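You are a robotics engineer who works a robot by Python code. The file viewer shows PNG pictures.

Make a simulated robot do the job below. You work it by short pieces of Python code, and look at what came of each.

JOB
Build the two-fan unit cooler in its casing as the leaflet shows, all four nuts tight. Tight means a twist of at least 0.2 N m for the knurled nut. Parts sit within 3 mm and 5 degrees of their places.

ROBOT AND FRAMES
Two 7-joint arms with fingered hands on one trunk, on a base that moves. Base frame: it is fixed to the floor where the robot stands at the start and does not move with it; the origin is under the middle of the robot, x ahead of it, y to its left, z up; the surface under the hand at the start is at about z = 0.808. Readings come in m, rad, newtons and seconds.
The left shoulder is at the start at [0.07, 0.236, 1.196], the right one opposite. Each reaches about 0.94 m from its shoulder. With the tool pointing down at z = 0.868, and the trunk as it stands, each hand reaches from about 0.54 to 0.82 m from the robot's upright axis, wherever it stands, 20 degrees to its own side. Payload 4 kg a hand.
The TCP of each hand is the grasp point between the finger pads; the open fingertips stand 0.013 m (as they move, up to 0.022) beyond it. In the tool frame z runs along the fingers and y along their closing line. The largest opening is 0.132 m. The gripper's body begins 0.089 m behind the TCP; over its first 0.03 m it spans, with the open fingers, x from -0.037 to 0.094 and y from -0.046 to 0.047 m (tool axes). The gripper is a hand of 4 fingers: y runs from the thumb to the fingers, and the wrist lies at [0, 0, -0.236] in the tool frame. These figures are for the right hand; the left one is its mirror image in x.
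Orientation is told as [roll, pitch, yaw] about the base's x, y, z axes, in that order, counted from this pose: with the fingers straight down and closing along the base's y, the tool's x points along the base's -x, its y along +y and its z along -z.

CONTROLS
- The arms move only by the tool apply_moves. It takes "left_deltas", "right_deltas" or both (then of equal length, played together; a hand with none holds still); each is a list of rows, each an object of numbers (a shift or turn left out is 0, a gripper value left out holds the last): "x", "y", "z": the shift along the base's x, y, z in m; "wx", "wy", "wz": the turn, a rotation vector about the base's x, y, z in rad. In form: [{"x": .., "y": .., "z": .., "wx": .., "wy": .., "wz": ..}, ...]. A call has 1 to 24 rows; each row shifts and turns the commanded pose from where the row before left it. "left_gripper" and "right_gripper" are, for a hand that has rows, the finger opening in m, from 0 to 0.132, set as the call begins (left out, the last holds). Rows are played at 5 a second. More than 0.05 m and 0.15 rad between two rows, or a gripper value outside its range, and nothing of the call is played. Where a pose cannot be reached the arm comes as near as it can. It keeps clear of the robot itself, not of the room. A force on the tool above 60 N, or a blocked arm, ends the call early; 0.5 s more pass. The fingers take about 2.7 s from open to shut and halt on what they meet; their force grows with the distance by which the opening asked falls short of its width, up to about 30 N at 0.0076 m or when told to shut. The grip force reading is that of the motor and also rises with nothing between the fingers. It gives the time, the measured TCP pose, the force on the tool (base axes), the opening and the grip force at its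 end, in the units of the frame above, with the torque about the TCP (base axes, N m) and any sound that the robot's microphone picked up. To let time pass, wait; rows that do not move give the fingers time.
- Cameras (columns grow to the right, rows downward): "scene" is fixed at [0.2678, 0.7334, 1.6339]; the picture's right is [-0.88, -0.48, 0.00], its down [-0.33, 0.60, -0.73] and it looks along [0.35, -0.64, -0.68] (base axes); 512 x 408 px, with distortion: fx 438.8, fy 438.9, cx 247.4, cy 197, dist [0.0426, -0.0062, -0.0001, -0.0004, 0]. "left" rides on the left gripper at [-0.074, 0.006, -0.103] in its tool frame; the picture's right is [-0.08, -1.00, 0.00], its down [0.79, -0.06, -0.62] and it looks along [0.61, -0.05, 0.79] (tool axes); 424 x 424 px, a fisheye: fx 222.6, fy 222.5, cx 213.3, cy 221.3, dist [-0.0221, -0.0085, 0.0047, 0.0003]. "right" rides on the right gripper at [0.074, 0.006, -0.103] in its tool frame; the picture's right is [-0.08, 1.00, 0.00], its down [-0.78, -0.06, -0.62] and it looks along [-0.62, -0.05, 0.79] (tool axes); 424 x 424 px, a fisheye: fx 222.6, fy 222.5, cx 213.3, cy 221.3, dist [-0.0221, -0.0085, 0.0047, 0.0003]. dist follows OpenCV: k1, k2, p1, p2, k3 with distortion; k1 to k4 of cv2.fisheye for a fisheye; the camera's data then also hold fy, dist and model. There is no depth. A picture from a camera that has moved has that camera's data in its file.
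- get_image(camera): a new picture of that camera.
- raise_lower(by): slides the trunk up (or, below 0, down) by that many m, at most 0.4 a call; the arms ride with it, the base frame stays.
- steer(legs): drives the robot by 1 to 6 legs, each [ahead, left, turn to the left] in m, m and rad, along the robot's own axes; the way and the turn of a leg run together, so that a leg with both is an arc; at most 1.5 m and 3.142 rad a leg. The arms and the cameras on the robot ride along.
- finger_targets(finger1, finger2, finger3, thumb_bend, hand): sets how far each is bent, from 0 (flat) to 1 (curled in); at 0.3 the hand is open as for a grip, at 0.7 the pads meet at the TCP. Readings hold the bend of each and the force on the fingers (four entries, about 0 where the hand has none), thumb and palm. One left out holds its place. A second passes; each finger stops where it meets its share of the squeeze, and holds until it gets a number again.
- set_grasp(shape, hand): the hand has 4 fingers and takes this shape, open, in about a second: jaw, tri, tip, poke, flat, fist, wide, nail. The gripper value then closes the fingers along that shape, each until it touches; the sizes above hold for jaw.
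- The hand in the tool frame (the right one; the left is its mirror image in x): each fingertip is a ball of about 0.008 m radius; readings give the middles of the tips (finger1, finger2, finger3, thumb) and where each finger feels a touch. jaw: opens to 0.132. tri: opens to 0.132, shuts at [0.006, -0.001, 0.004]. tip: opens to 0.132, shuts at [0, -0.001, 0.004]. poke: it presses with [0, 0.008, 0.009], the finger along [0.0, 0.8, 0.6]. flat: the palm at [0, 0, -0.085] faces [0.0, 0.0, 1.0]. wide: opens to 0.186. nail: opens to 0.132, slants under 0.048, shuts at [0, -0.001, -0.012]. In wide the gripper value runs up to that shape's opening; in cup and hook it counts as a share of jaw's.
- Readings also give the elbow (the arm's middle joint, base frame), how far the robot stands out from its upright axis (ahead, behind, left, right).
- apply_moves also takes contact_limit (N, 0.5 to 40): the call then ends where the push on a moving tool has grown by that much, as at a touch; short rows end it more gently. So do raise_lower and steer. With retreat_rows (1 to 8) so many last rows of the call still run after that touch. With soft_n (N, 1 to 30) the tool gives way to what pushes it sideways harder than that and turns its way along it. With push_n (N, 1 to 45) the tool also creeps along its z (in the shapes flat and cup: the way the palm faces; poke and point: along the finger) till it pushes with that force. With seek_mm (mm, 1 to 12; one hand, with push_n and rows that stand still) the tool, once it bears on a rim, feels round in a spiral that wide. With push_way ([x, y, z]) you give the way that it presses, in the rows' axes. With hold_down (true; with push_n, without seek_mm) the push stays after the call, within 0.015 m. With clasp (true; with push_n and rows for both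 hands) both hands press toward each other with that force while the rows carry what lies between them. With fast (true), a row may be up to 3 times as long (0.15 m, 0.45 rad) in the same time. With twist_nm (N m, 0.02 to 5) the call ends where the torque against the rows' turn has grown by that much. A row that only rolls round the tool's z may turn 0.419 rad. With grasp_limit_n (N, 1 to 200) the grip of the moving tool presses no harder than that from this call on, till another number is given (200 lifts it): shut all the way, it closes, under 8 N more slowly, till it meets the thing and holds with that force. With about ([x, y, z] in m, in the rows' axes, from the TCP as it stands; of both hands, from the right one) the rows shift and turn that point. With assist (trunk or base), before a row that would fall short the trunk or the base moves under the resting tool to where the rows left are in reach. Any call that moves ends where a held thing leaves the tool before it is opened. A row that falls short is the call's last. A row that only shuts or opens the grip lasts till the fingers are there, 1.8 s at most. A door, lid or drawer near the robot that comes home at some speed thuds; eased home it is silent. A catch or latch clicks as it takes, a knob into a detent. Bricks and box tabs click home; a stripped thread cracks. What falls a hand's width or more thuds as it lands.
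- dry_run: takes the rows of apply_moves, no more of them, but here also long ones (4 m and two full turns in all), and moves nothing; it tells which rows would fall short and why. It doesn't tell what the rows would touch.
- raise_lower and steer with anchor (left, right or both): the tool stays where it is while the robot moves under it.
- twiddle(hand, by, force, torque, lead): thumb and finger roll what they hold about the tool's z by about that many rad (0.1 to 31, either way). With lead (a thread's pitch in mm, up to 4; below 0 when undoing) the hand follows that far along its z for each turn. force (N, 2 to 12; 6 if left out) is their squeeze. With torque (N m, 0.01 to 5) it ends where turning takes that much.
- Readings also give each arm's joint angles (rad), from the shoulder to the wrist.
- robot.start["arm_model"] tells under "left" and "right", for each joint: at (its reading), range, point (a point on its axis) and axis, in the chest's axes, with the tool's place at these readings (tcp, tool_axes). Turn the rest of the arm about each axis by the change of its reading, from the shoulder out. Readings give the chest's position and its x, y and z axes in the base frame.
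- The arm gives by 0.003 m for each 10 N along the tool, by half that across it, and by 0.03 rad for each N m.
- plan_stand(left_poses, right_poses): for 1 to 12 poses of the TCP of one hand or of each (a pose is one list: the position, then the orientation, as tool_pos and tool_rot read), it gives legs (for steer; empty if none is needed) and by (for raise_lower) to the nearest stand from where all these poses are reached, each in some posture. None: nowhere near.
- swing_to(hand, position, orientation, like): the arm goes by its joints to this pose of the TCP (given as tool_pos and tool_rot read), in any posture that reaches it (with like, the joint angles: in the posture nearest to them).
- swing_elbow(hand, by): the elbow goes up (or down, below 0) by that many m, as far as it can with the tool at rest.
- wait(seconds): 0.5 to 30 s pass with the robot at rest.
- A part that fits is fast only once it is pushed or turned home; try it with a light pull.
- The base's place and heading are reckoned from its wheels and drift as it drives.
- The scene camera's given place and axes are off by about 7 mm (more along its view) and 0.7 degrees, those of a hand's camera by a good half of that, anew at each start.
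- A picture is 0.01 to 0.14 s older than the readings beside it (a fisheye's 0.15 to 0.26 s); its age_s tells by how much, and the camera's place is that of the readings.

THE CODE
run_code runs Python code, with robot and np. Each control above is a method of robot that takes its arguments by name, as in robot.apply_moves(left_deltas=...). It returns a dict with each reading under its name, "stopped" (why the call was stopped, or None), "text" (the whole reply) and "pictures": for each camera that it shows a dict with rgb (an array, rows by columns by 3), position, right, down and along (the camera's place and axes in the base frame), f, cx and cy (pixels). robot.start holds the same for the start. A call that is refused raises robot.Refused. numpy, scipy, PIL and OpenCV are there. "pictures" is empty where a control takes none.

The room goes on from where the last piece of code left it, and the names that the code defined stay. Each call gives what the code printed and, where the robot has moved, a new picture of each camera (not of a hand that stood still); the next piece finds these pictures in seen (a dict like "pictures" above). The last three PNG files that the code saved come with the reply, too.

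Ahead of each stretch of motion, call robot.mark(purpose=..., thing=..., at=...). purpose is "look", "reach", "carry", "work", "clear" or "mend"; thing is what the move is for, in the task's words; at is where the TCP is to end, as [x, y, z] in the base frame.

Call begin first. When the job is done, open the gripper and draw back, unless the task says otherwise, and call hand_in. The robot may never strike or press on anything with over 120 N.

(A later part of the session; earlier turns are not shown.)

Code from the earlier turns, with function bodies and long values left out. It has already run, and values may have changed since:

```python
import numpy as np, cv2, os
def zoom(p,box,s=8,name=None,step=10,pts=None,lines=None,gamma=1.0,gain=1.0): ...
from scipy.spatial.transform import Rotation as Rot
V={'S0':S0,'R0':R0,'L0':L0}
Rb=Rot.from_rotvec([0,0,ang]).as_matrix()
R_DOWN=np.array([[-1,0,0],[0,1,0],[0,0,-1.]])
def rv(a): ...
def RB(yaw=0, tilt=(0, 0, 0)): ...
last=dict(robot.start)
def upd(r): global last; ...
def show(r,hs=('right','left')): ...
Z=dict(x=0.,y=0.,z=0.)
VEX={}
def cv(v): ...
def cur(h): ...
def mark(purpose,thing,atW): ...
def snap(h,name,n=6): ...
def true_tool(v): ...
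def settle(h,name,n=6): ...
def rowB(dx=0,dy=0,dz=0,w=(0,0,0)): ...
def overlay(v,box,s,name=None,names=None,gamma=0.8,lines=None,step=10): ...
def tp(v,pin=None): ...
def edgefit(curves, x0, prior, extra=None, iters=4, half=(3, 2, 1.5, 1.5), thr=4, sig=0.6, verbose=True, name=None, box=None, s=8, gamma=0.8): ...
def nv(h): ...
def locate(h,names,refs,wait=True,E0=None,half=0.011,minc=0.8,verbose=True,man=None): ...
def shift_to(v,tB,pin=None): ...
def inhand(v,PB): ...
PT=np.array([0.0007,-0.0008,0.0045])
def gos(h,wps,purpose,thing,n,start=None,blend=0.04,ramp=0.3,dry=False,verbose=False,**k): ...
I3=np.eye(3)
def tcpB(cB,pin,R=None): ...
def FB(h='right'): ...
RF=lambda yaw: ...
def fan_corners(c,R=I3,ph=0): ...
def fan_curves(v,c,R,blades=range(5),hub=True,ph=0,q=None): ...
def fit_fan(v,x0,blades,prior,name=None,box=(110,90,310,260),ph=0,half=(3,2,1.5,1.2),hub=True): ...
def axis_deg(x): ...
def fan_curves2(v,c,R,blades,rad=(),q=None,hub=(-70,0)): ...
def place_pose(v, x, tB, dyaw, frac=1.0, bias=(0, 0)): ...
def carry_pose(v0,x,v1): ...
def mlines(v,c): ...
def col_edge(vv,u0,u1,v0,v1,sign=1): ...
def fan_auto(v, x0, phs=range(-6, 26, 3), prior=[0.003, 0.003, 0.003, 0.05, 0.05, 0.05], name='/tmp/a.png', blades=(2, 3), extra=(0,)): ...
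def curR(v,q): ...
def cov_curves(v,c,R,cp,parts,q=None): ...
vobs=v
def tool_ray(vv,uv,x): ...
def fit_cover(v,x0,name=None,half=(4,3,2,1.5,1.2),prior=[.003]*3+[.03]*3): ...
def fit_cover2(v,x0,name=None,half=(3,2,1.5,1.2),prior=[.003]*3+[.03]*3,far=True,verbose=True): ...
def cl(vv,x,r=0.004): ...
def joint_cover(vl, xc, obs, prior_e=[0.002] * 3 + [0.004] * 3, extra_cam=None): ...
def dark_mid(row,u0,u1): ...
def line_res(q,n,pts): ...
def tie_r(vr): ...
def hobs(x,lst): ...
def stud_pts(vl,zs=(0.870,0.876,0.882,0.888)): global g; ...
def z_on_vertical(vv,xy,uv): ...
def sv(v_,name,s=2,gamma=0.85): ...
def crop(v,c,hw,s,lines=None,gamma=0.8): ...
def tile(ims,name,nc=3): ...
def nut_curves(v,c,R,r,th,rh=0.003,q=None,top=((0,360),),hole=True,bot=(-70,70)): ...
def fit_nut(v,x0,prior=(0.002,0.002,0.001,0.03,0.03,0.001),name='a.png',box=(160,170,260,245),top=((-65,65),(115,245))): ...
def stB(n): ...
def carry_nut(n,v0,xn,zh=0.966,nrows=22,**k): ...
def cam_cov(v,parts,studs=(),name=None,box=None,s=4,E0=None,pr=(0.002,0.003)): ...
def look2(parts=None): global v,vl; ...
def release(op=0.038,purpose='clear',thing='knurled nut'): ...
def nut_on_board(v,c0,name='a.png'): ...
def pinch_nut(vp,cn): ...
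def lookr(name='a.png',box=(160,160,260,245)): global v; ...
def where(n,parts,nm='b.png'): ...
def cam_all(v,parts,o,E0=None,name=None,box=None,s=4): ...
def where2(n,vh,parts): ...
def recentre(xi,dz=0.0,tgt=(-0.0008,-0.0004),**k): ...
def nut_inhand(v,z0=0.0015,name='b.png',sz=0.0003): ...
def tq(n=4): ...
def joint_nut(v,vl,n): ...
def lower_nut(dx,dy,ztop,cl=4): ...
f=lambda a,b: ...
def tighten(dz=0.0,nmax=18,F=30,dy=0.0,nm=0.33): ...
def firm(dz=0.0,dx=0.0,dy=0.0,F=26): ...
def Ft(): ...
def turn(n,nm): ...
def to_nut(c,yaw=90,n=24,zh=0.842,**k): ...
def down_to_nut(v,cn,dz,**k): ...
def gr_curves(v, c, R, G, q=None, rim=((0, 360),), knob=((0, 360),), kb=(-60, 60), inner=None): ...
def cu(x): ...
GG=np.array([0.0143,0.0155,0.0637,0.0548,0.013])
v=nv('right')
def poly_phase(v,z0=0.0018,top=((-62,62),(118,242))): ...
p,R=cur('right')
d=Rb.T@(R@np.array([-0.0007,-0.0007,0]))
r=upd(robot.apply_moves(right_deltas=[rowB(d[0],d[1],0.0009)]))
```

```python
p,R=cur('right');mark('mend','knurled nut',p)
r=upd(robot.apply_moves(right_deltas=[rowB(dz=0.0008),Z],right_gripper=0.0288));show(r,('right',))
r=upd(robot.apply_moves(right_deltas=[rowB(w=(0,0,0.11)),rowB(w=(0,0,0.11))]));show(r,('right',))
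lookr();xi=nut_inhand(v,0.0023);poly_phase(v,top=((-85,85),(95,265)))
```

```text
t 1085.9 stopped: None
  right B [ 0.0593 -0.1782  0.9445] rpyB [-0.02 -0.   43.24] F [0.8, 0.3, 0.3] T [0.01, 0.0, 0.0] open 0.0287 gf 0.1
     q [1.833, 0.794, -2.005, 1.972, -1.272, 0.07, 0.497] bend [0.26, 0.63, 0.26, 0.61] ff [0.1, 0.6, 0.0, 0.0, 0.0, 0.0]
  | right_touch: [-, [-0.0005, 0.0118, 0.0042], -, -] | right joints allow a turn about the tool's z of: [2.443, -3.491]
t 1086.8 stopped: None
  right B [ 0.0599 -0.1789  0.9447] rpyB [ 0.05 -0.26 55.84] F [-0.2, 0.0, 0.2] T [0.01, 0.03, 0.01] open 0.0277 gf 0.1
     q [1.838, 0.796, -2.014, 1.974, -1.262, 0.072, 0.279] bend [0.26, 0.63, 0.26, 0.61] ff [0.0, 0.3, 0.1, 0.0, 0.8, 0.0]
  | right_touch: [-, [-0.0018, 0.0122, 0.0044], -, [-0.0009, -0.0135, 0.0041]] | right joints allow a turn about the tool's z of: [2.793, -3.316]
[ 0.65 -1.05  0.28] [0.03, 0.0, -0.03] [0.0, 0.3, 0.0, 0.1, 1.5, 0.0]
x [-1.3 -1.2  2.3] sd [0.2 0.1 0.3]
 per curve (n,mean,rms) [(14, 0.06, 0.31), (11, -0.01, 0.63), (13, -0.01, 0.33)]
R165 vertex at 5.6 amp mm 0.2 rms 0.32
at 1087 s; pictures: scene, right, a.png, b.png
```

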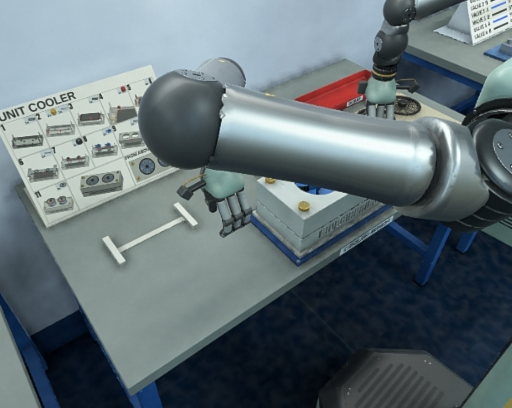

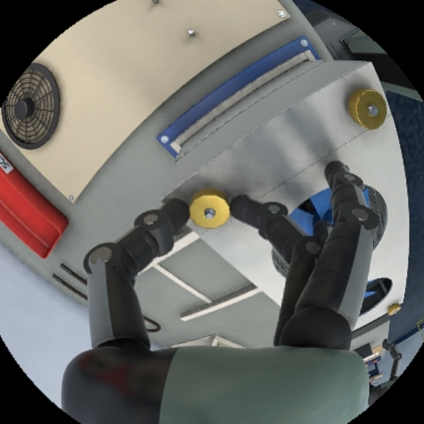

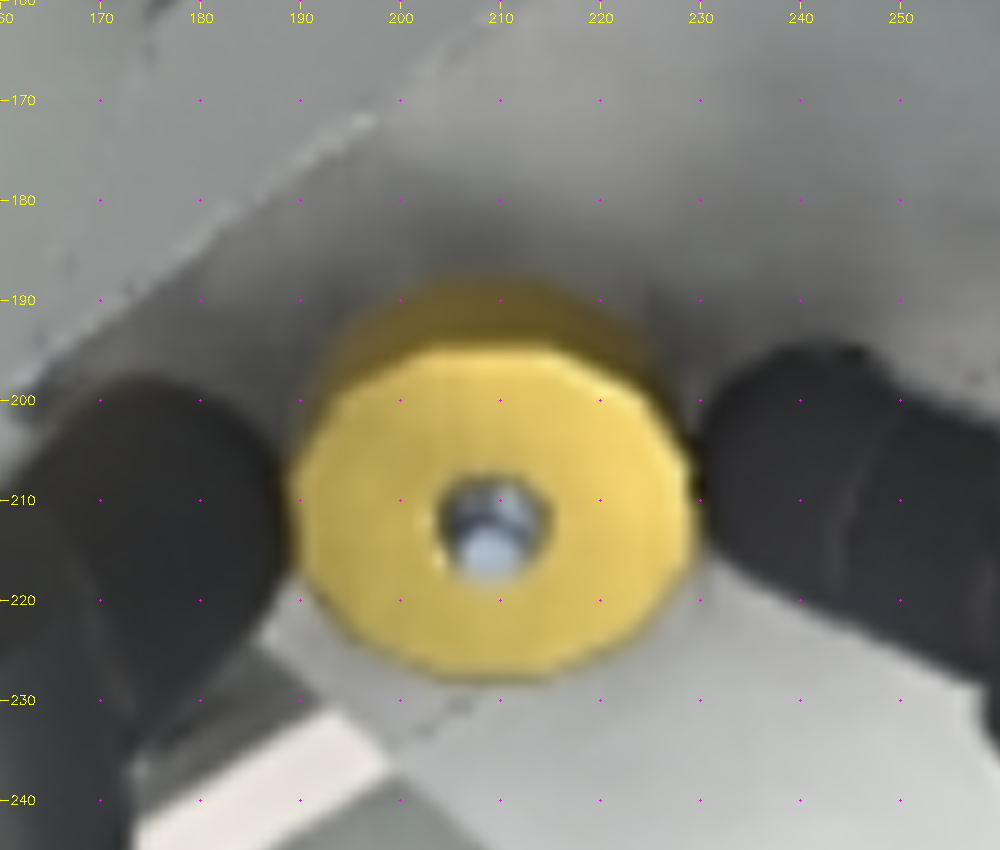

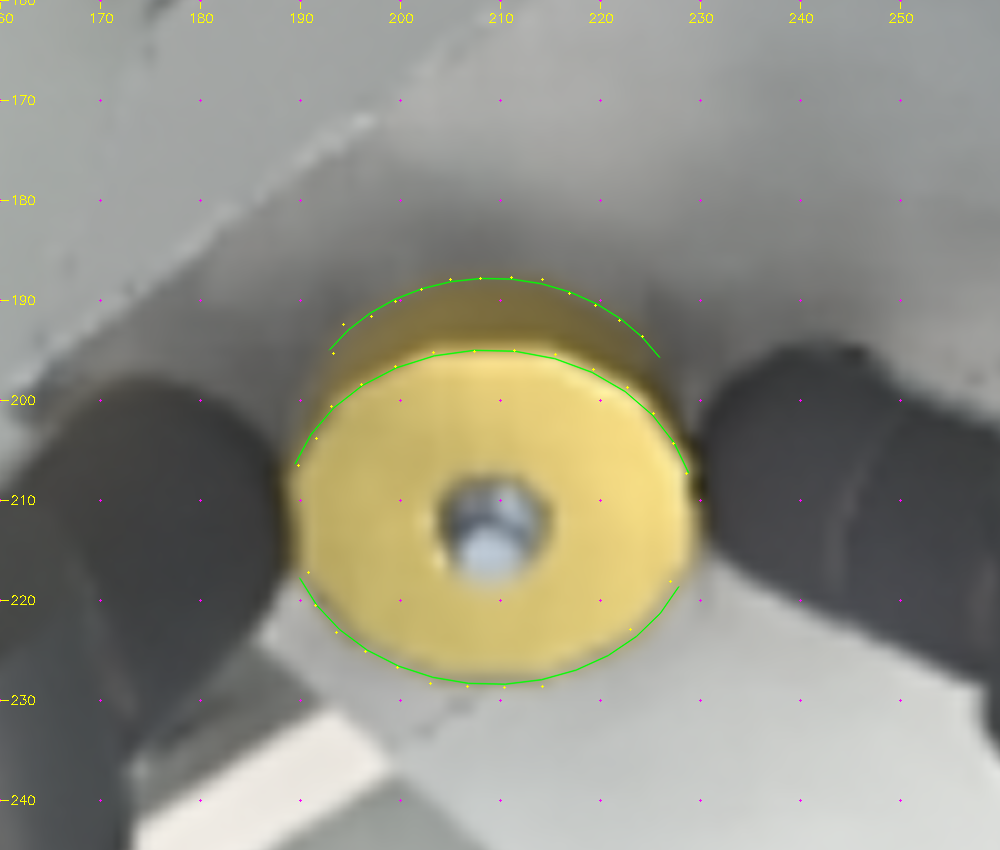

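```python
p,R=cur('right');d=Rb.T@(R@np.array([-0.0015,-0.0006,0]))
r=upd(robot.apply_moves(right_deltas=[rowB(d[0],d[1],-0.0006)]))
lookr('b.png');xi=nut_inhand(v,0.0018,name=None)
firm()
def step_turn(a=0.05,dx=0.0):
    p,R=cur('right');d=Rb.T@(R@np.array([dx,0,0]))
    upd(robot.apply_moves(right_deltas=[rowB(d[0],d[1],0,w=(0,0,-a))]));t1=last['right_torque'][2]
    global v
    vp=v;v=nv('right');settle('right',v);VEX[v]=VEX[vp].copy();t2=last['right_torque'][2]
    p,R=cur('right');yaw=np.degrees(Rot.from_matrix(Rb.T@R@R_DOWN.T).as_euler('xyz'))[2]
    print('yaw',round(yaw,1),'T',t1,t2,'F',Ft(),'ff',last['right_finger forces'][1],last['right_finger forces'][4],'open',last['right_opening'],end=' ');poly_phase(v,top=((-52,52),(128,232)))
    return (t1+t2)/2,Ft()
Tm=0
if abs(Ft()[0])<2.5:
    for i in range(3):
        Tm,F_=step_turn(0.06 if i==0 else 0.05)
        if Tm>0.29 or abs(F_[0])>4: break
zoom(V[v],(160,160,260,245),10,'a.png')
```

```text
[-0.66 -1.71  0.13] [0.04, 0.01, -0.03] [0.0, 1.3, 0.1, 0.0, 1.6, 0.0]
x [-0.3 -0.2  1.9] sd [0.2 0.1 0.3]
 per curve (n,mean,rms) [(14, -0.05, 0.31), (12, -0.24, 0.74), (13, -0.04, 0.24)]
t 1089.7 stopped: None
  right B [ 0.0619 -0.1783  0.9439] rpyB [ 0.12 -0.04 55.89] F [-1.8, -1.4, -0.6] T [0.0, 0.05, 0.1] open 0.0246 gf 25.5
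     q [1.836, 0.787, -2.014, 1.963, -1.265, 0.075, 0.276] bend [0.26, 0.65, 0.25, 0.63] ff [0.0, 22.5, 0.1, 0.1, 22.2, 0.1]
  | left_mean force: [-0.12, 0.02, 0.19] | right_mean force: [-2.37, -1.22, 0.18] | right_touch: [-, [-0.001, 0.0134, 0.0039], -, [-0.0001, -0.013, 0.0024]] | right joints allow a turn about the tool's z of: [2.793, -3.316]
F tool [ 2.7  0.2 -0.2]
at 1090 s; pictures: scene, b.png, a.png
```

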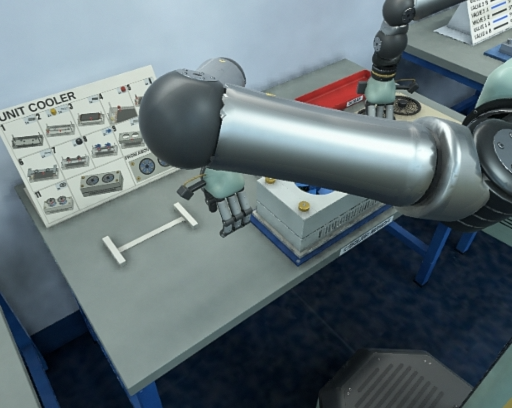

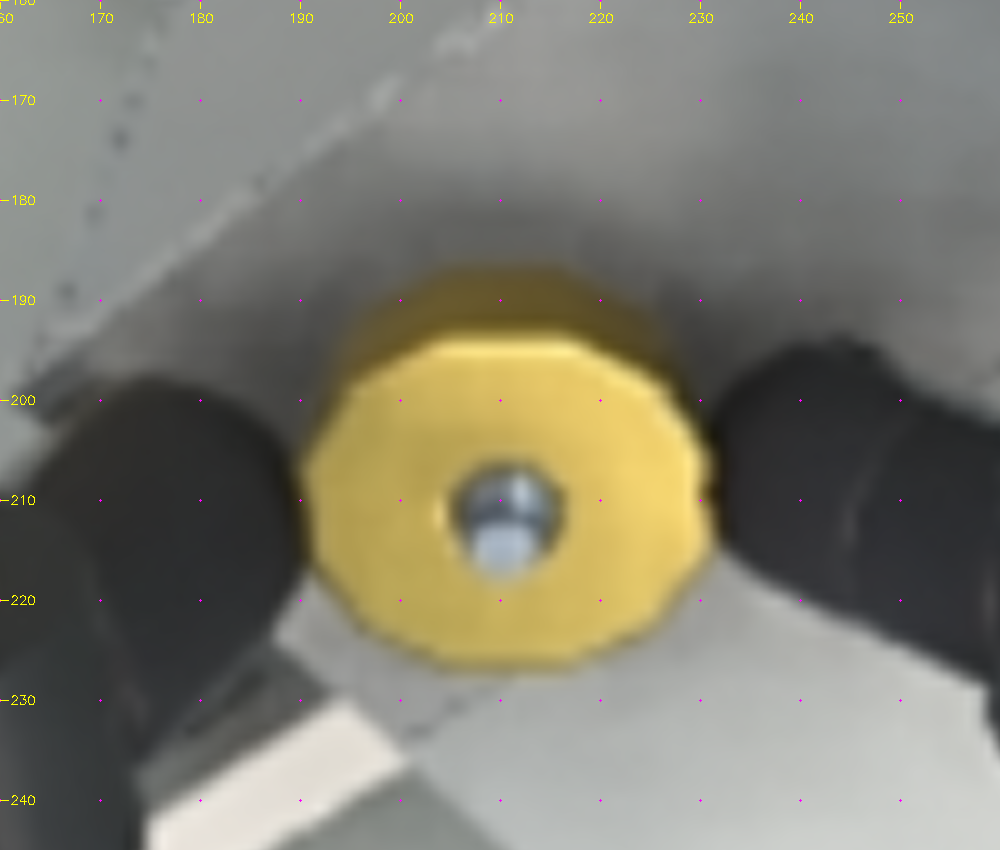

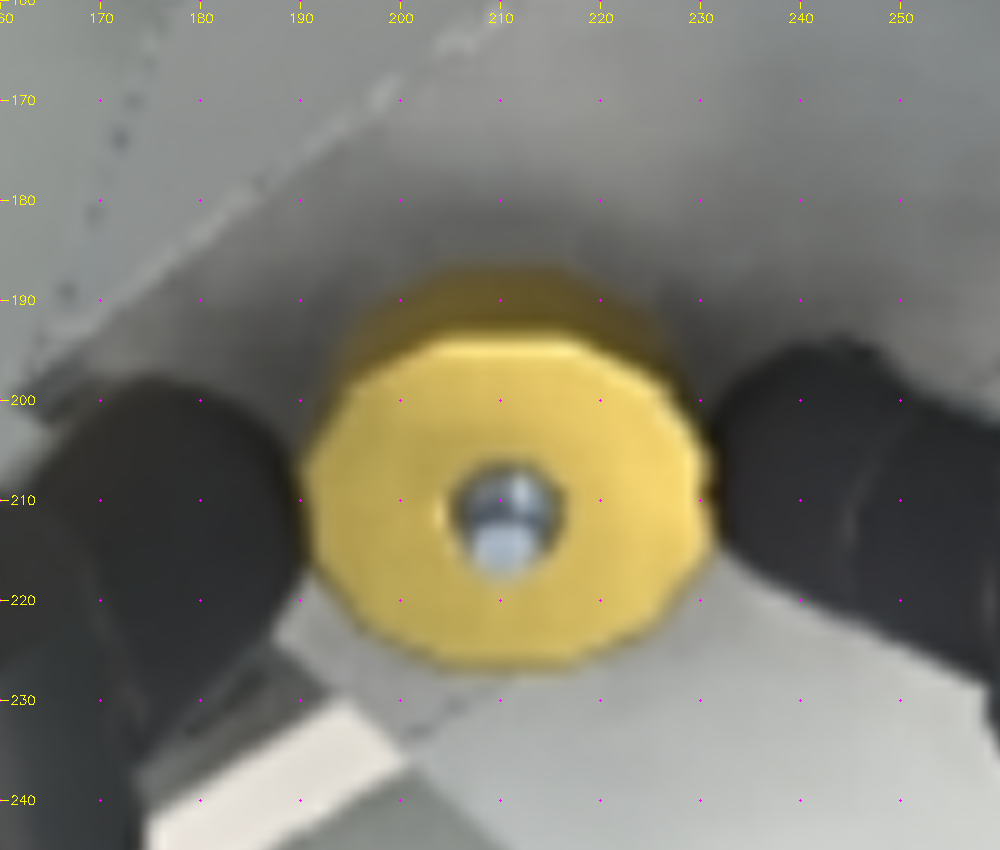

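```python
for i in range(3):
    Tm,F_=step_turn(0.05)
    if Tm>0.29 or abs(F_[0])>5: break
zoom(V[v],(160,160,260,245),10,'a.png')
```

```text
yaw 53.2 T 0.13 0.11 F [ 3.6 -0.3  0.4] ff 22.5 21.5 open 0.0246 R167 vertex at 6.8 amp mm 0.07 rms 0.23
yaw 50.4 T 0.02 0.01 F [ 4.5  1.4 -0.2] ff 22.2 20.7 open 0.0237 R168 vertex at 6.3 amp mm 0.08 rms 0.18
yaw 47.5 T 0.03 0.09 F [ 6.8  0.7 -0.6] ff 22.3 20.7 open 0.0234 R169 vertex at 5.9 amp mm 0.13 rms 0.22
at 1093 s; pictures: scene, right, a.png
```

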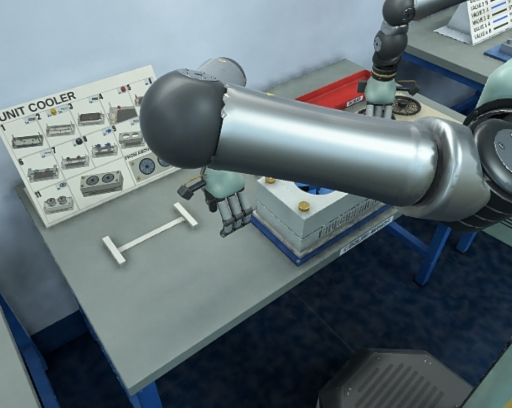

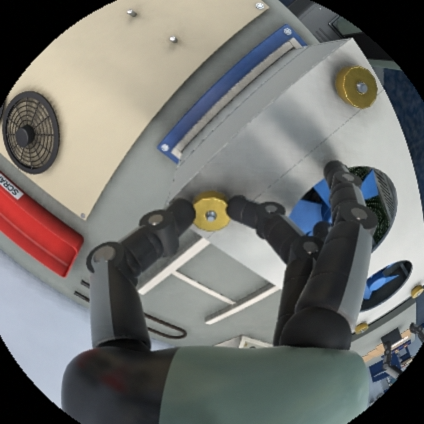

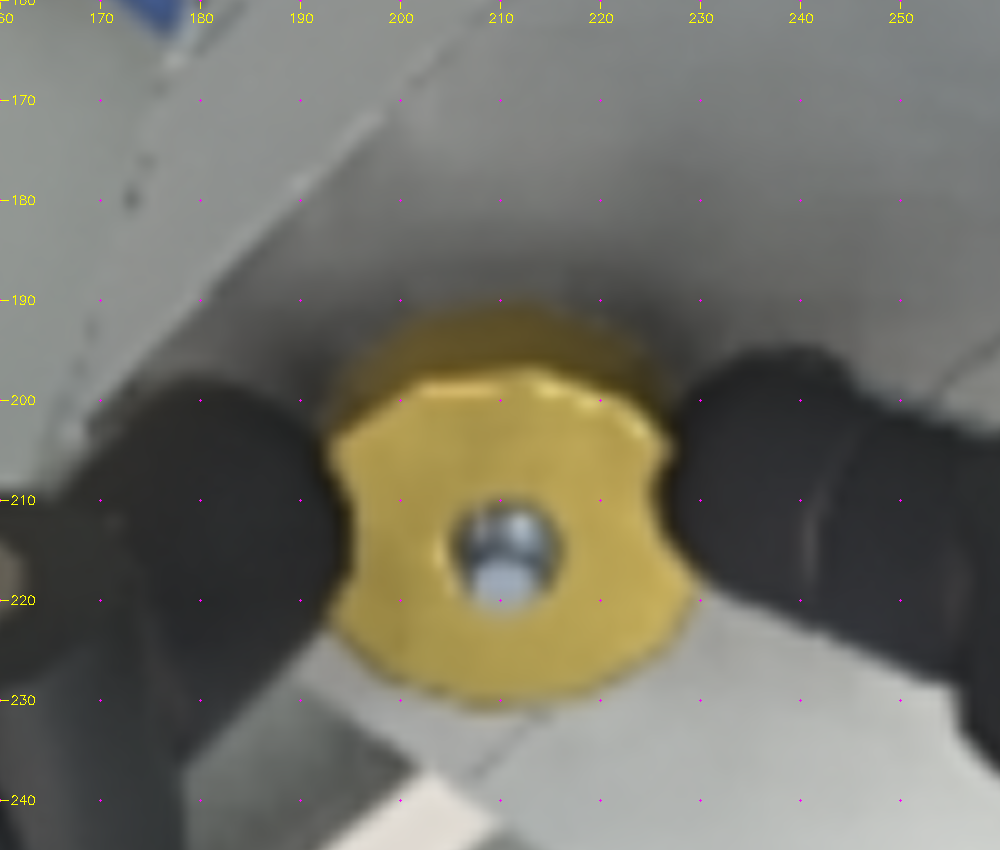

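```python
def px_off():
    xi=nut_inhand_q(v);return xi
import io,contextlib
def nut_inhand_q(v,z0=0.0017):
    with contextlib.redirect_stdout(io.StringIO()): return nut_inhand(v,z0,name=None,sz=0.0001)
for i in range(4):
    e=nut_inhand_q(v)[0]-0.0002
    print('off',round(e*1000,1),end=' ')
    Tm,F_=step_turn(0.07,dx=float(np.clip(0.6*e,-0.002,0.002)))
    if Tm>0.29 or abs(F_[0])>10: break
zoom(V[v],(160,160,260,245),10,'a.png')
```

```text
off -3.2 yaw 43.3 T 0.13 0.08 F [ 9.   0.5 -1.5] ff 25.0 22.6 open 0.0238 R170 vertex at 4.2 amp mm 0.1 rms 0.14
off -2.4 yaw 39.0 T -0.04 -0.06 F [ 7.4  0.1 -1.6] ff 22.0 23.7 open 0.0238 R171 vertex at 6.0 amp mm 0.15 rms 0.16
off -0.2 yaw 35.1 T -0.02 -0.01 F [ 6.8  0.2 -1.3] ff 21.2 21.8 open 0.0233 R172 vertex at 6.5 amp mm 0.19 rms 0.16
off 0.5 yaw 31.4 T 0.09 0.06 F [ 4.5 -1.9 -1.8] ff 21.3 23.3 open 0.0234 R173 vertex at 8.6 amp mm 0.13 rms 0.09
at 1097 s; pictures: scene, right, a.png
```

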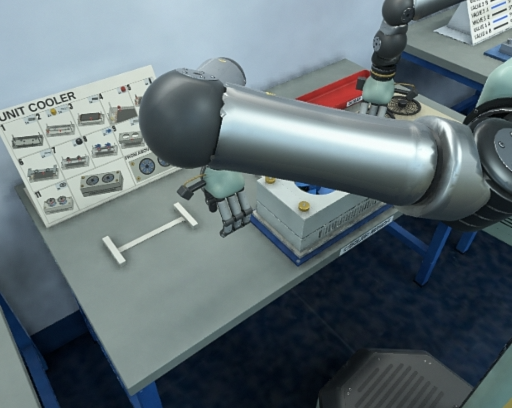

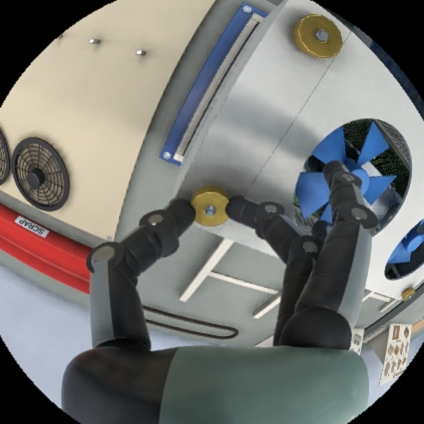

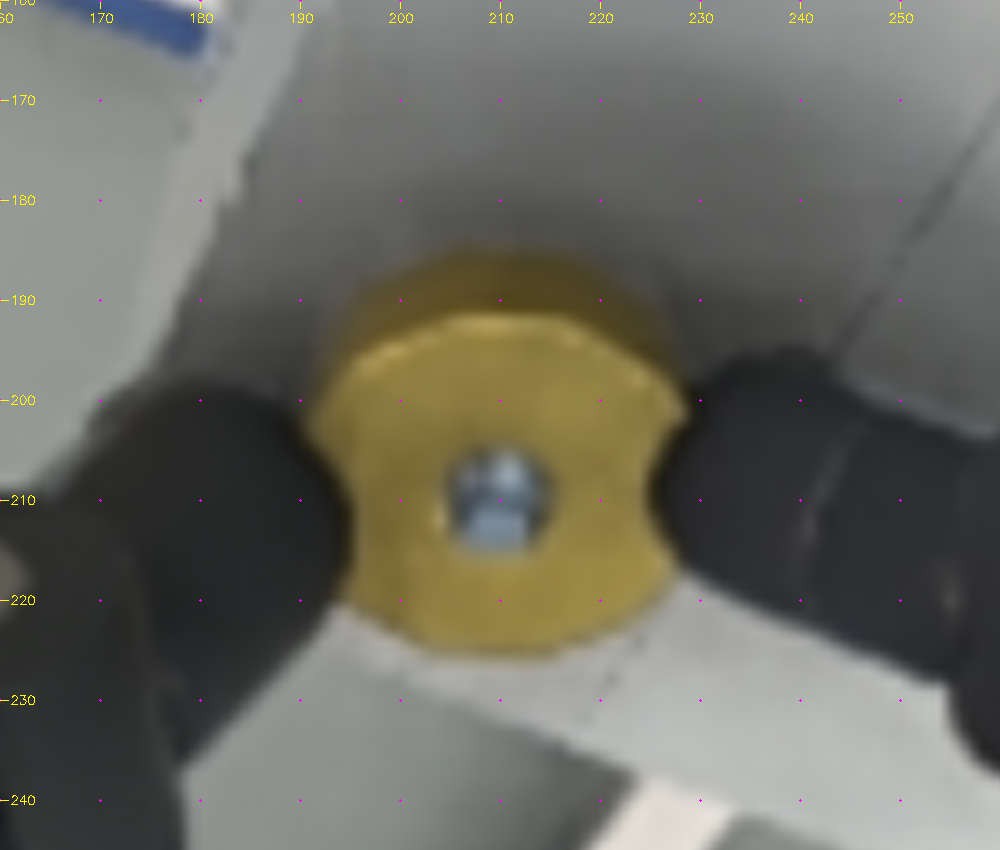

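```python
for i in range(4):
    e=nut_inhand_q(v)[0]-0.0002;F_=Ft()
    print('off',round(e*1000,1),end=' ')
    Tm,F_=step_turn(0.06,dx=float(np.clip(0.6*e+0.00008*F_[0],-0.0015,0.0015)))
    if Tm>0.28 or abs(F_[0])>10: break
zoom(V[v],(160,160,260,245),10,'a.png')
```

```text
off 0.9 yaw 27.8 T 0.16 0.12 F [ 2.6 -1.6 -2. ] ff 21.6 23.1 open 0.0234 R174 vertex at 4.9 amp mm 0.13 rms 0.07
off 1.2 yaw 24.6 T 0.23 0.2 F [-0.2 -1.4 -2.2] ff 22.3 23.8 open 0.0234 R175 vertex at 7.7 amp mm 0.11 rms 0.12
off 1.3 yaw 21.6 T 0.28 0.3 F [-1.6 -1.2 -2.6] ff 22.9 24.5 open 0.0234 R176 vertex at 4.9 amp mm 0.14 rms 0.13
at 1100 s; pictures: scene, right, a.png
```

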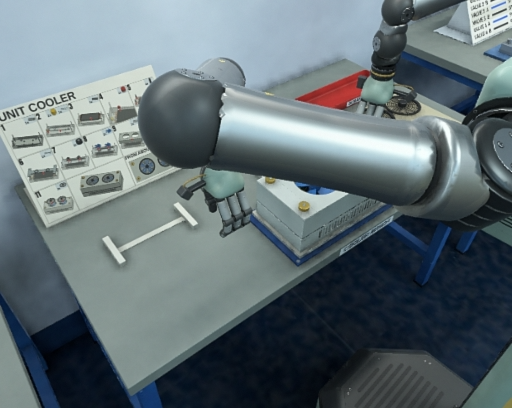

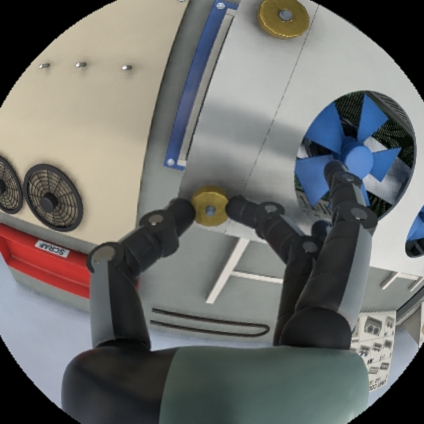

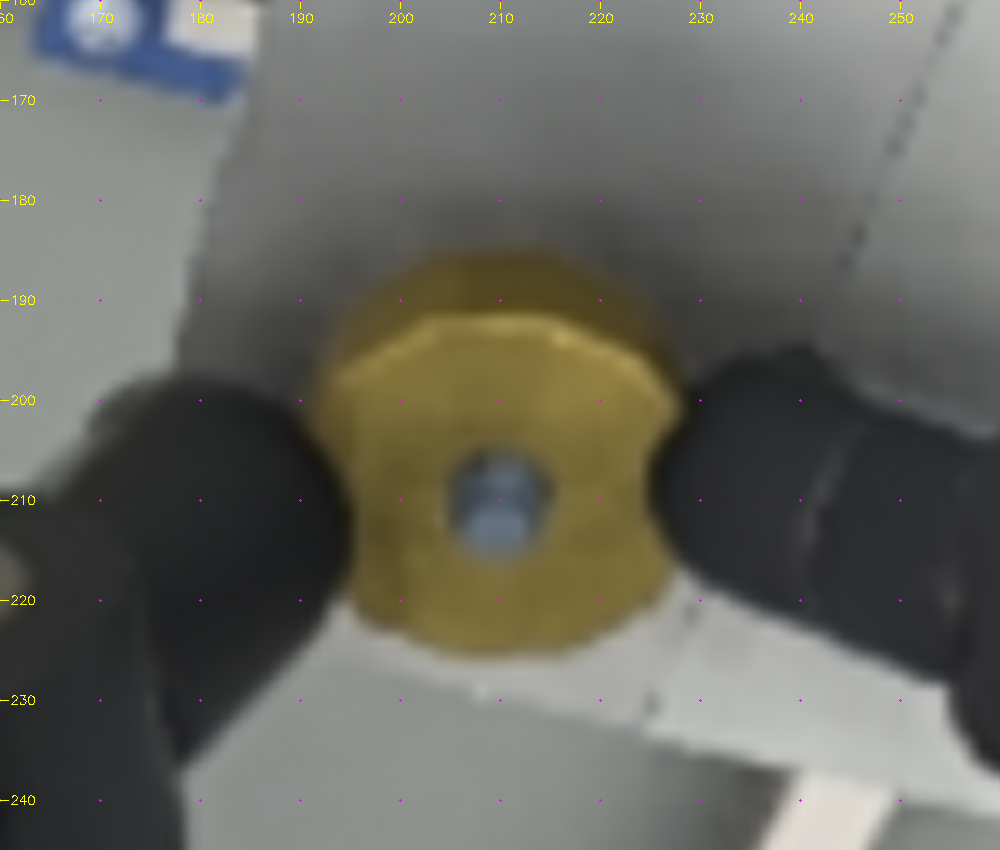

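```python
g1=np.array([0.1999,-0.4003,0.827]);g2=np.array([0.1994,-0.5350,0.827])
p,R=cur('right')
for nm_,g_ in(('g1',g1),('g2',g2)):
    for yaw in(90,60):
        Rn=RB(yaw)
        wps=[(p+np.array([0,0,0.035]),R),tcpB([0.11,-0.27,0.97],PT,Rn),tcpB([g_[0],g_[1],0.885],PT,Rn),tcpB([g_[0],g_[1],0.822],PT,Rn)]
        print(nm_,yaw,end=' ');rows=gos('right',wps,None,None,20,blend=0.03,dry=True)
```

```text
g1 90 (20, np.float64(0.0406), np.float64(0.135))
every row is in reach
right fingertips at the last pose, as now bent (base frame): [[0.42, -0.578, 0.822], [0.485, -0.583, 0.822], [0.44, -0.536, 0.822], [0.517, -0.598, 0.824]]
g1 60 (20, np.float64(0.0306), np.float64(0.102))
every row is in reach
right fingertips at the last pose, as now bent (base frame): [[0.437, -0.539, 0.822], [0.491, -0.576, 0.822], [0.475, -0.513, 0.822], [0.511, -0.605, 0.824]]
g2 90 (20, np.float64(0.0478), np.float64(0.159))
every row is in reach
right fingertips at the last pose, as now bent (base frame): [[0.364, -0.701, 0.822], [0.429, -0.705, 0.822], [0.384, -0.659, 0.822], [0.461, -0.72, 0.824]]
g2 60 (20, np.float64(0.0378), np.float64(0.126))
every row is in reach
right fingertips at the last pose, as now bent (base frame): [[0.382, -0.662, 0.822], [0.436, -0.699, 0.822], [0.42, -0.636, 0.822], [0.456, -0.728, 0.824]]
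at 1100 s; pictures: scene
```

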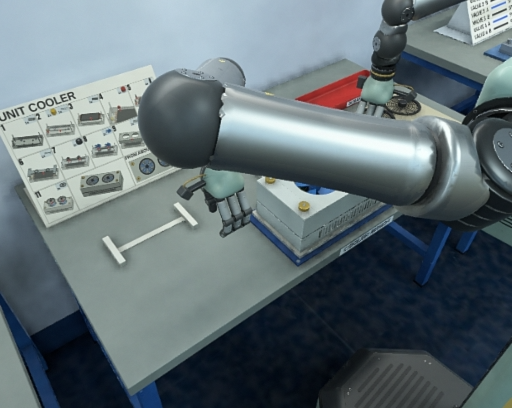

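```python
p,R=cur('right');mark('clear','knurled nut',p+np.array([0,0,0.035]))
r=upd(robot.apply_moves(right_deltas=[rowB(dz=0.0005),Z],right_gripper=0.034));show(r,('right',))
if max(last['right_finger forces'])<2:
    p,R=cur('right');Rn=RB(90)
    wps=[(p+np.array([0,0,0.035]),R),tcpB([0.11,-0.27,0.97],PT,Rn),tcpB([g1[0],g1[1],0.885],PT,Rn),tcpB([g1[0],g1[1],0.848],PT,Rn)]
    r=gos('right',wps,'reach','grille',20,blend=0.03,right_gripper=0.042)
    v=locate('right',['g2','bdFL','bdBL','bdBR','bdFR','bsBR','bsFR'],refs=('R115','R77','R85','R71',vobs),E0=VEX['R115'])
    overlay(v,(0,0,424,424),2.4,'a.png',names=['g1','g2','bdFL','bdBL','bdFR','bdBR','bsBR','bsFR'],lines=[c_[1] for c_ in gr_curves(v,g1,I3,GG,inner=((0,360),))])
```

```text
t 1101.7 stopped: None
  right B [ 0.0623 -0.1782  0.9448] rpyB [ 0.01  0.24 21.08] F [-1.1, -0.9, 0.1] T [0.0, -0.02, 0.0] open 0.0332 gf 0.1
     q [1.817, 0.789, -1.991, 1.957, -1.279, 0.07, 0.878] bend [0.03, 0.6, 0.04, 0.6] ff [0.0, 0.0, 0.1, 0.1, 0.0, 0.0]
  | right joints allow a turn about the tool's z of: [2.094, -4.014]
(20, np.float64(0.039), np.float64(0.13))
t 1106.2 stopped: None
  right B [ 0.1999 -0.3974  0.8522] rpyB [-0.12 -0.46 89.71] F [-0.1, 0.7, 0.1] T [0.0, 0.0, -0.02] open 0.0416 gf 0.2
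     q [1.625, 0.81, -2.164, 1.087, -1.077, 0.284, -1.122] bend [0.02, 0.57, 0.01, 0.57] ff [0.0, 0.0, 0.0, 0.0, 0.0, 0.1]
  | right joints allow a turn about the tool's z of: [4.363, -2.094]
few points {'bdBL': (np.float64(163.69580547115598), np.float64(288.20711277877393))}
at 1107 s; pictures: scene, right, a.png
```

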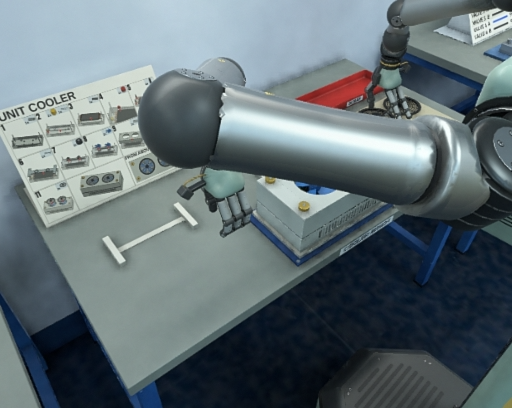

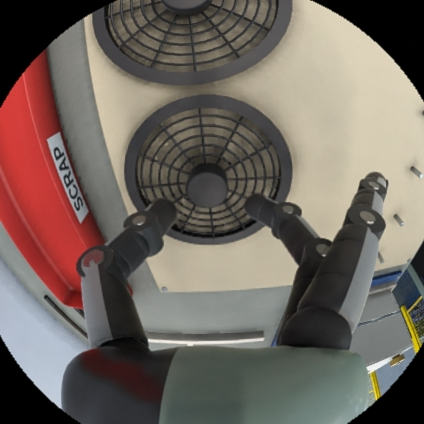

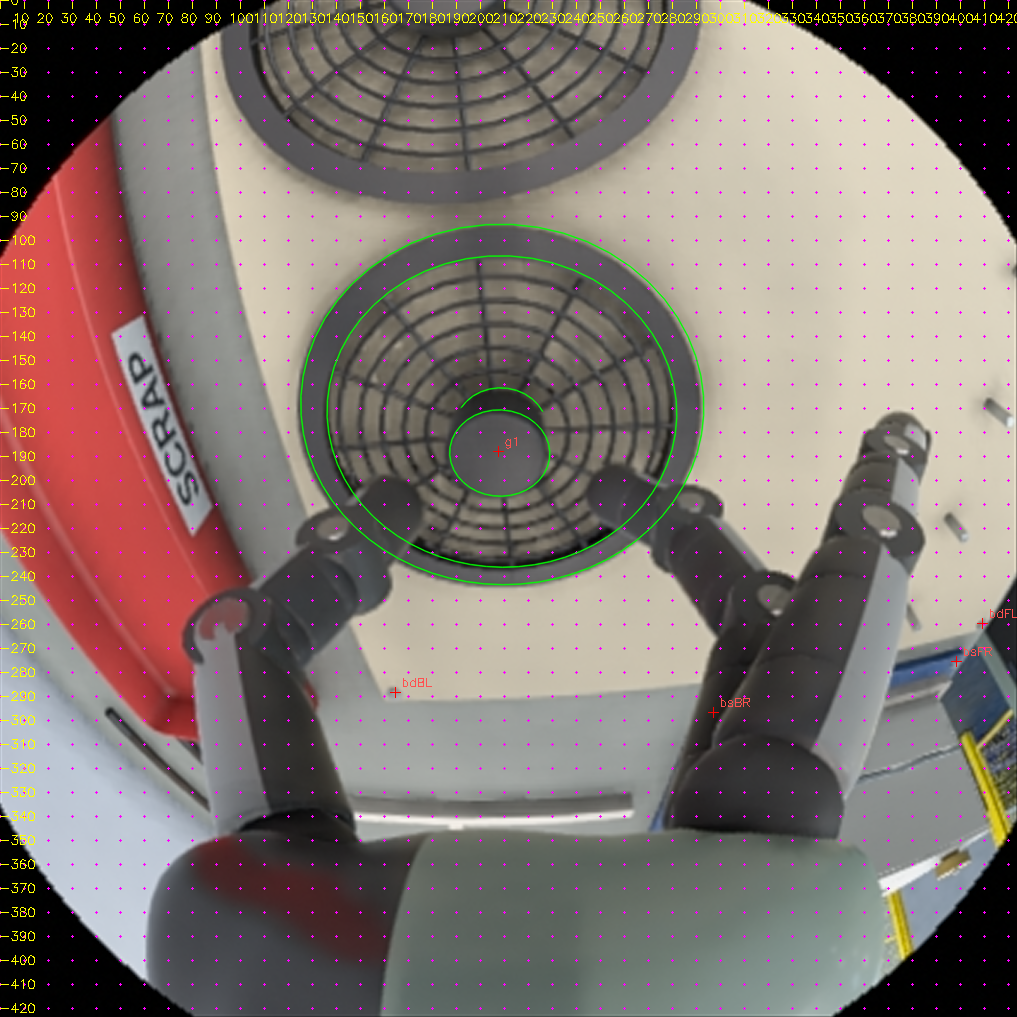

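```python
def fit_gr(v,x0,prior=(0.003,0.003,0.003,0.01,0.01,0.001),rim=((-105,105),(155,205)),inner=((-100,100),),knob=((-70,70),(120,240)),name='a.png',box=(110,85,310,265),half=(3,2,1.5,1.2),kb=(-50,50)):
    q_=cv(v)
    x=edgefit(lambda x:gr_curves(v,x[:3],rv(x[3:]),GG,q=q_,rim=rim,inner=inner,knob=knob,kb=kb),x0,prior,half=half,thr=3,name=name,box={v:box},s=6,gamma=0.6)
    print('  knob top',x[:3].round(4),'tilt',np.degrees(x[3:5]).round(1),'in hand',(inhand(v,x[:3])*1000).round(1));return x
q_=cv(v)
xx=edgefit(lambda x:gr_curves(v,x[:3],I3,np.array([x[3],x[4],0.0637,x[5],x[6]]),q=q_,rim=((-105,105),(155,205)),inner=((-100,100),(160,200)),knob=((0,360),)),np.r_[g1,GG[[0,1,3,4]]],[0.003]*3+[0.001]*4,thr=3)
x=fit_gr(v,np.r_[g1,0,0,0],knob=((0,360),));tp(v)
```

```text
x [ 200.9 -399.8  828.1   14.3   16.6   54.6   13.1] sd [0.1 0.1 0.3 0.1 0.5 0.1 0.3]
 per curve (n,mean,rms) [(32, -0.07, 0.66), (12, 0.08, 0.26), (35, 0.01, 0.27), (8, 0.06, 0.17), (30, -0.04, 0.45), (6, -0.03, 0.27)]
x [ 200.7 -399.7  827.9   -1.1   -8.7    0. ] sd [0.1 0.1 0.2 3.8 4.8 1. ]
 per curve (n,mean,rms) [(34, -0.06, 0.59), (12, 0.58, 0.63), (35, 0.08, 0.3), (8, 0.1, 0.18), (29, -0.13, 0.29)]
  knob top [ 0.2007 -0.3997  0.8279] tilt [-0.1 -0.5] in hand [ 1.8 -2.7 23.4]
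R177 pinch B [ 0.1987 -0.3987  0.8468] rpy [-0.24 -0.31 89.6 ]
at 1107 s; pictures: a.png
```

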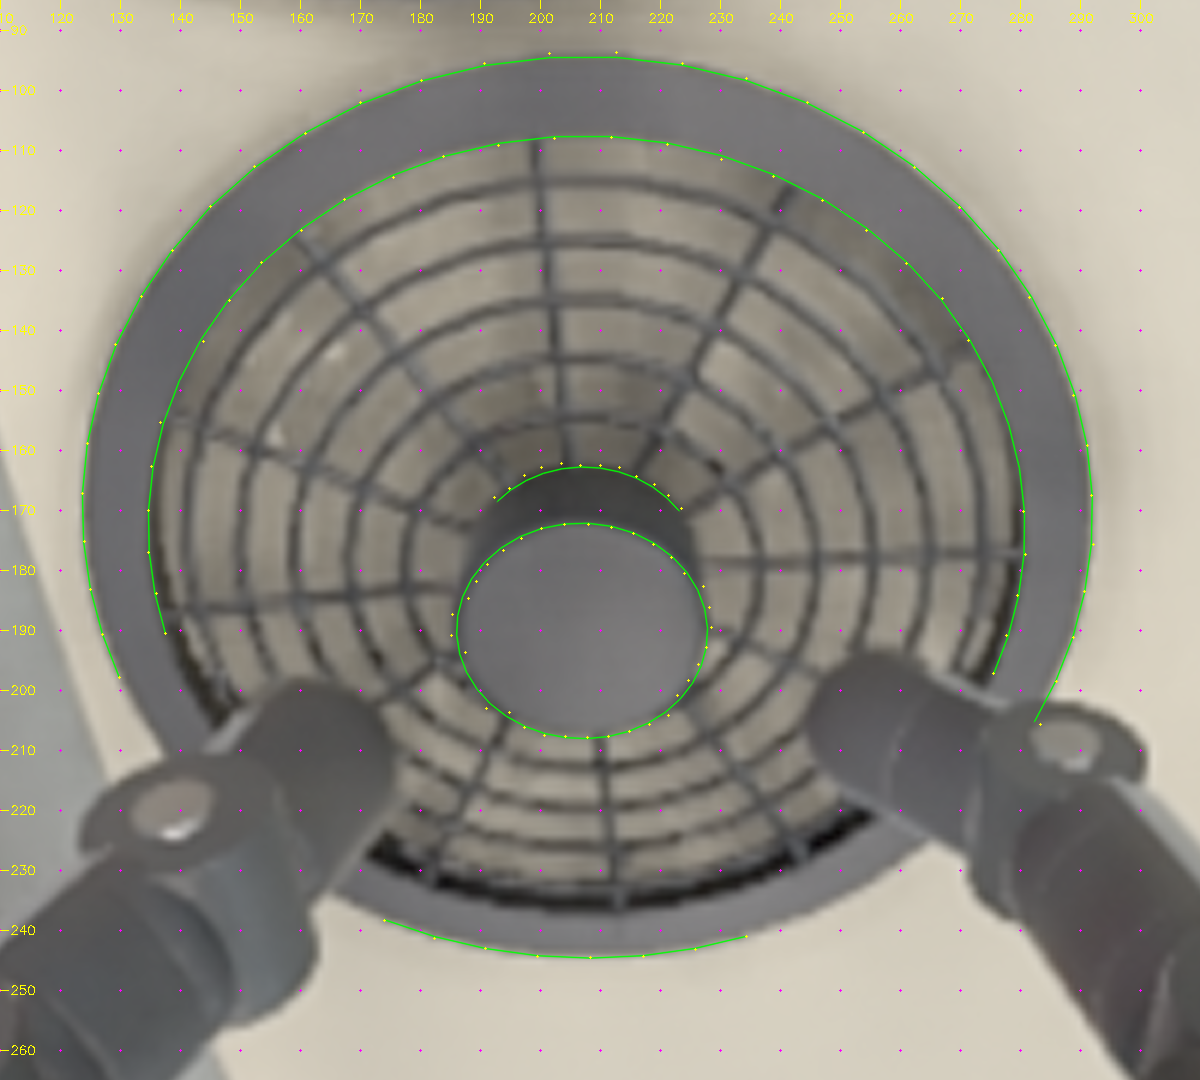

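```python
GG[1]=0.0163
PIN_G=np.array([0.0002,-0.0005,0.0006])
def down_to(v,cn,pin,**k):
    d=shift_to(v,cn,pin);print('shift',d.round(4));dz=d[2]
    assert np.hypot(d[0],d[1])<0.007 and -0.03<dz<-0.018
    rows=[rowB(d[0]*0.6,d[1]*0.6,-0.004),rowB(d[0]*0.4,d[1]*0.4,-0.004),rowB(dz=-0.005),rowB(dz=-0.004)];rem=dz+0.017
    rows+=[rowB(dz=rem*0.45),rowB(dz=rem*0.33),rowB(dz=rem*0.22)]
    r=upd(robot.apply_moves(right_deltas=rows,contact_limit=3,**k));show(r,('right',))
down_to(v,x[:3],PIN_G,right_gripper=0.037)
vp=v;v=nv('right');settle('right',v);VEX[v]=VEX[vp].copy();print(FB())
RG=dict(rim=((-80,80),(160,200)),inner=((-80,80),),box=(100,95,320,285))
x=fit_gr(v,x,**RG)
```

```text
shift [ 0.0023 -0.0015 -0.0228]
t 1108.5 stopped: None
  right B [ 0.2006 -0.3996  0.8291] rpyB [-0.04 -0.4  89.65] F [0.4, 0.3, 0.5] T [0.0, -0.01, 0.0] open 0.0369 gf 0.0
     q [1.571, 0.789, -2.162, 1.04, -1.037, 0.291, -1.129] bend [0.01, 0.59, 0.02, 0.59] ff [0.0, 0.0, 0.0, 0.0, 0.1, 0.1]
  | right joints allow a turn about the tool's z of: [4.538, -2.094]
[0.29 0.14 0.21]
x [ 201.  -399.8  827.7   -0.3   -8.     0. ] sd [0.1 0.1 0.2 3.6 5.3 1. ]
 per curve (n,mean,rms) [(14, -0.04, 0.57), (11, 0.21, 0.72), (12, 0.25, 0.32), (26, 0.05, 0.3), (6, 0.01, 0.14), (25, -0.09, 0.3)]
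  knob top [ 0.201  -0.3998  0.8277] tilt [-0.  -0.5] in hand [ 0.  -2.1  0.8]
at 1109 s; pictures: scene, right, a.png
```

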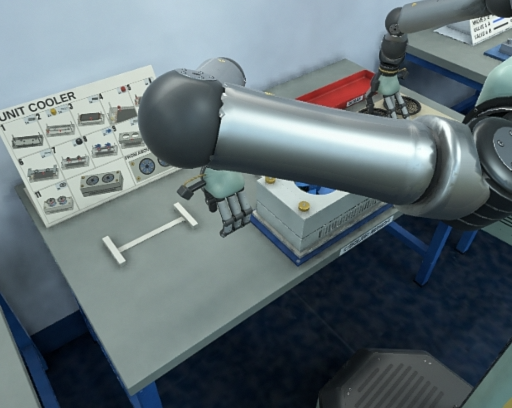

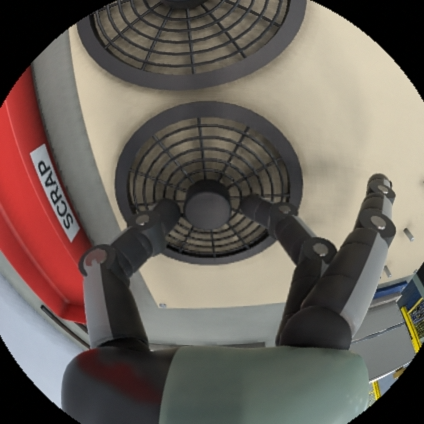

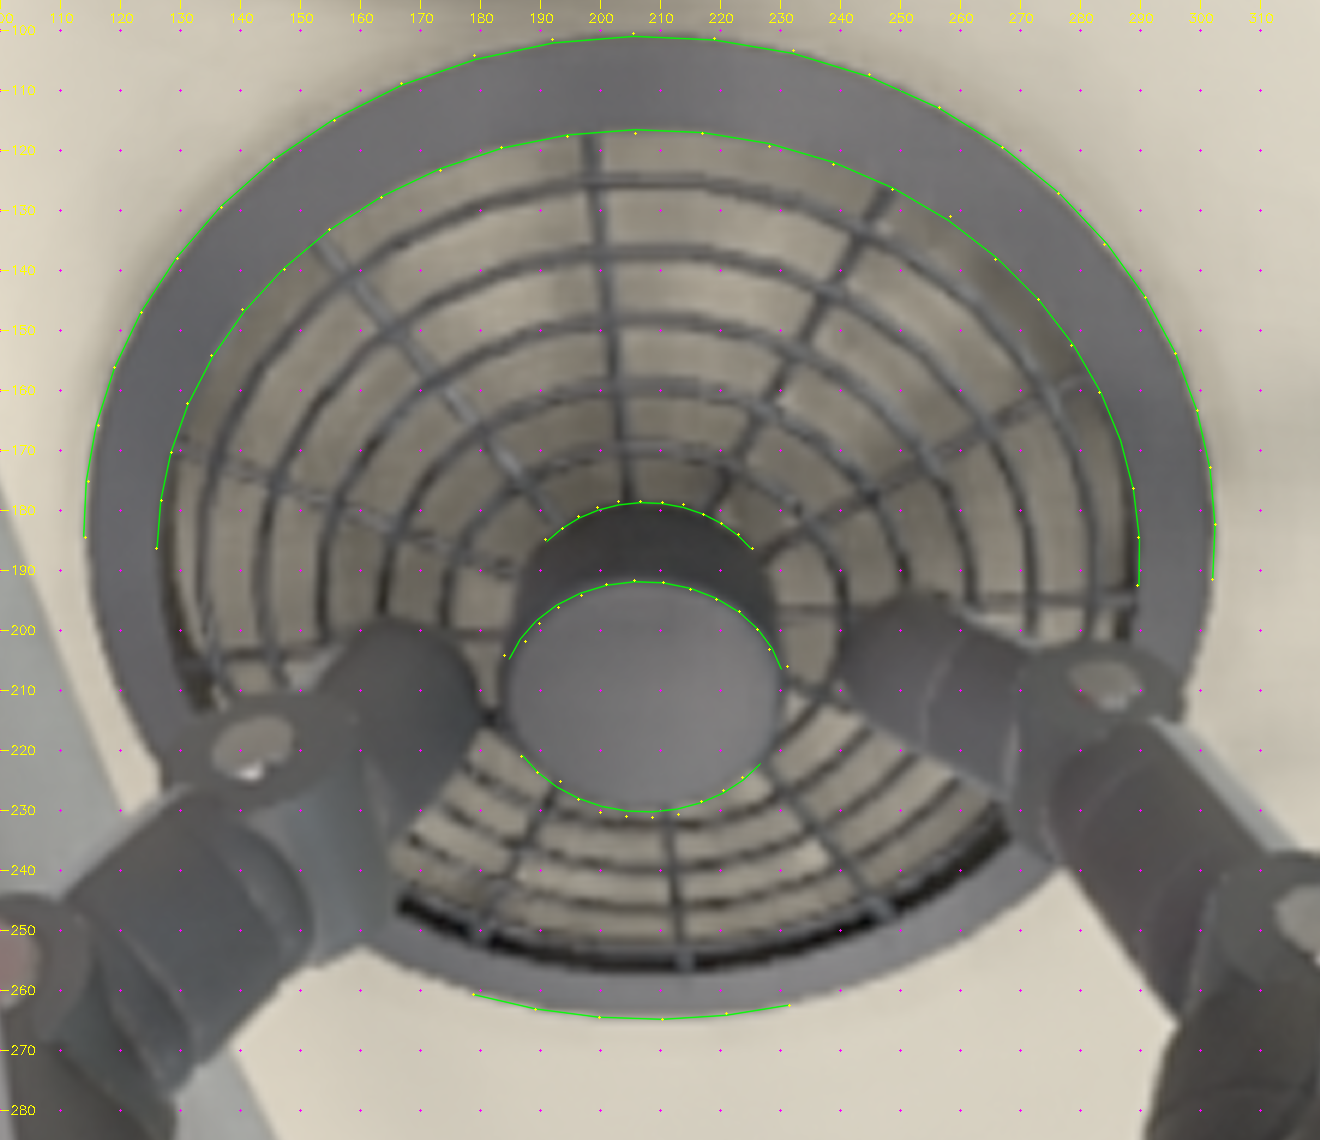

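```python
r=upd(robot.apply_moves(right_deltas=[rowB(0.0008,0,-0.0005)]+[Z]*4,right_gripper=0.0,grasp_limit_n=12));show(r,('right',));print(FB())
vp=v;v=nv('right');snap('right',v);VEX[v]=VEX[vp].copy()
RG['knob']=((-55,55),(135,225))
x=fit_gr(v,x,prior=(0.003,0.003,0.003,0.05,0.05,0.001),**RG)
```

```text
t 1111.4 stopped: None
  right B [ 0.2025 -0.3993  0.8297] rpyB [-0.12 -0.46 89.67] F [-1.3, -0.7, -0.1] T [0.03, 0.02, -0.02] open 0.0263 gf 11.9
     q [1.571, 0.785, -2.162, 1.035, -1.037, 0.293, -1.129] bend [0.25, 0.63, 0.23, 0.62] ff [0.0, 11.1, 0.0, 0.0, 11.4, 0.0]
  | left_mean force: [0.24, -0.02, -0.11] | right_mean force: [-0.02, -0.05, -0.02] | right_touch: [-, [-0.0006, 0.0148, 0.005], -, [-0.0002, -0.0147, 0.0045]] | right joints allow a turn about the tool's z of: [4.538, -2.094]
[ 0.   -0.05 -0.02]
x [ 201.  -399.8  828.6    3.5  -12.5    0. ] sd [0.1 0.1 0.2 3.8 6.5 1. ]
 per curve (n,mean,rms) [(11, -0.17, 0.35), (8, 0.26, 0.65), (12, 0.4, 0.44), (26, 0.11, 0.26), (6, 0.06, 0.12), (24, -0.2, 0.35)]
  knob top [ 0.201  -0.3998  0.8286] tilt [ 0.2 -0.7] in hand [ 0.3 -0.4  0.3]
at 1111 s; pictures: scene, right, a.png
```

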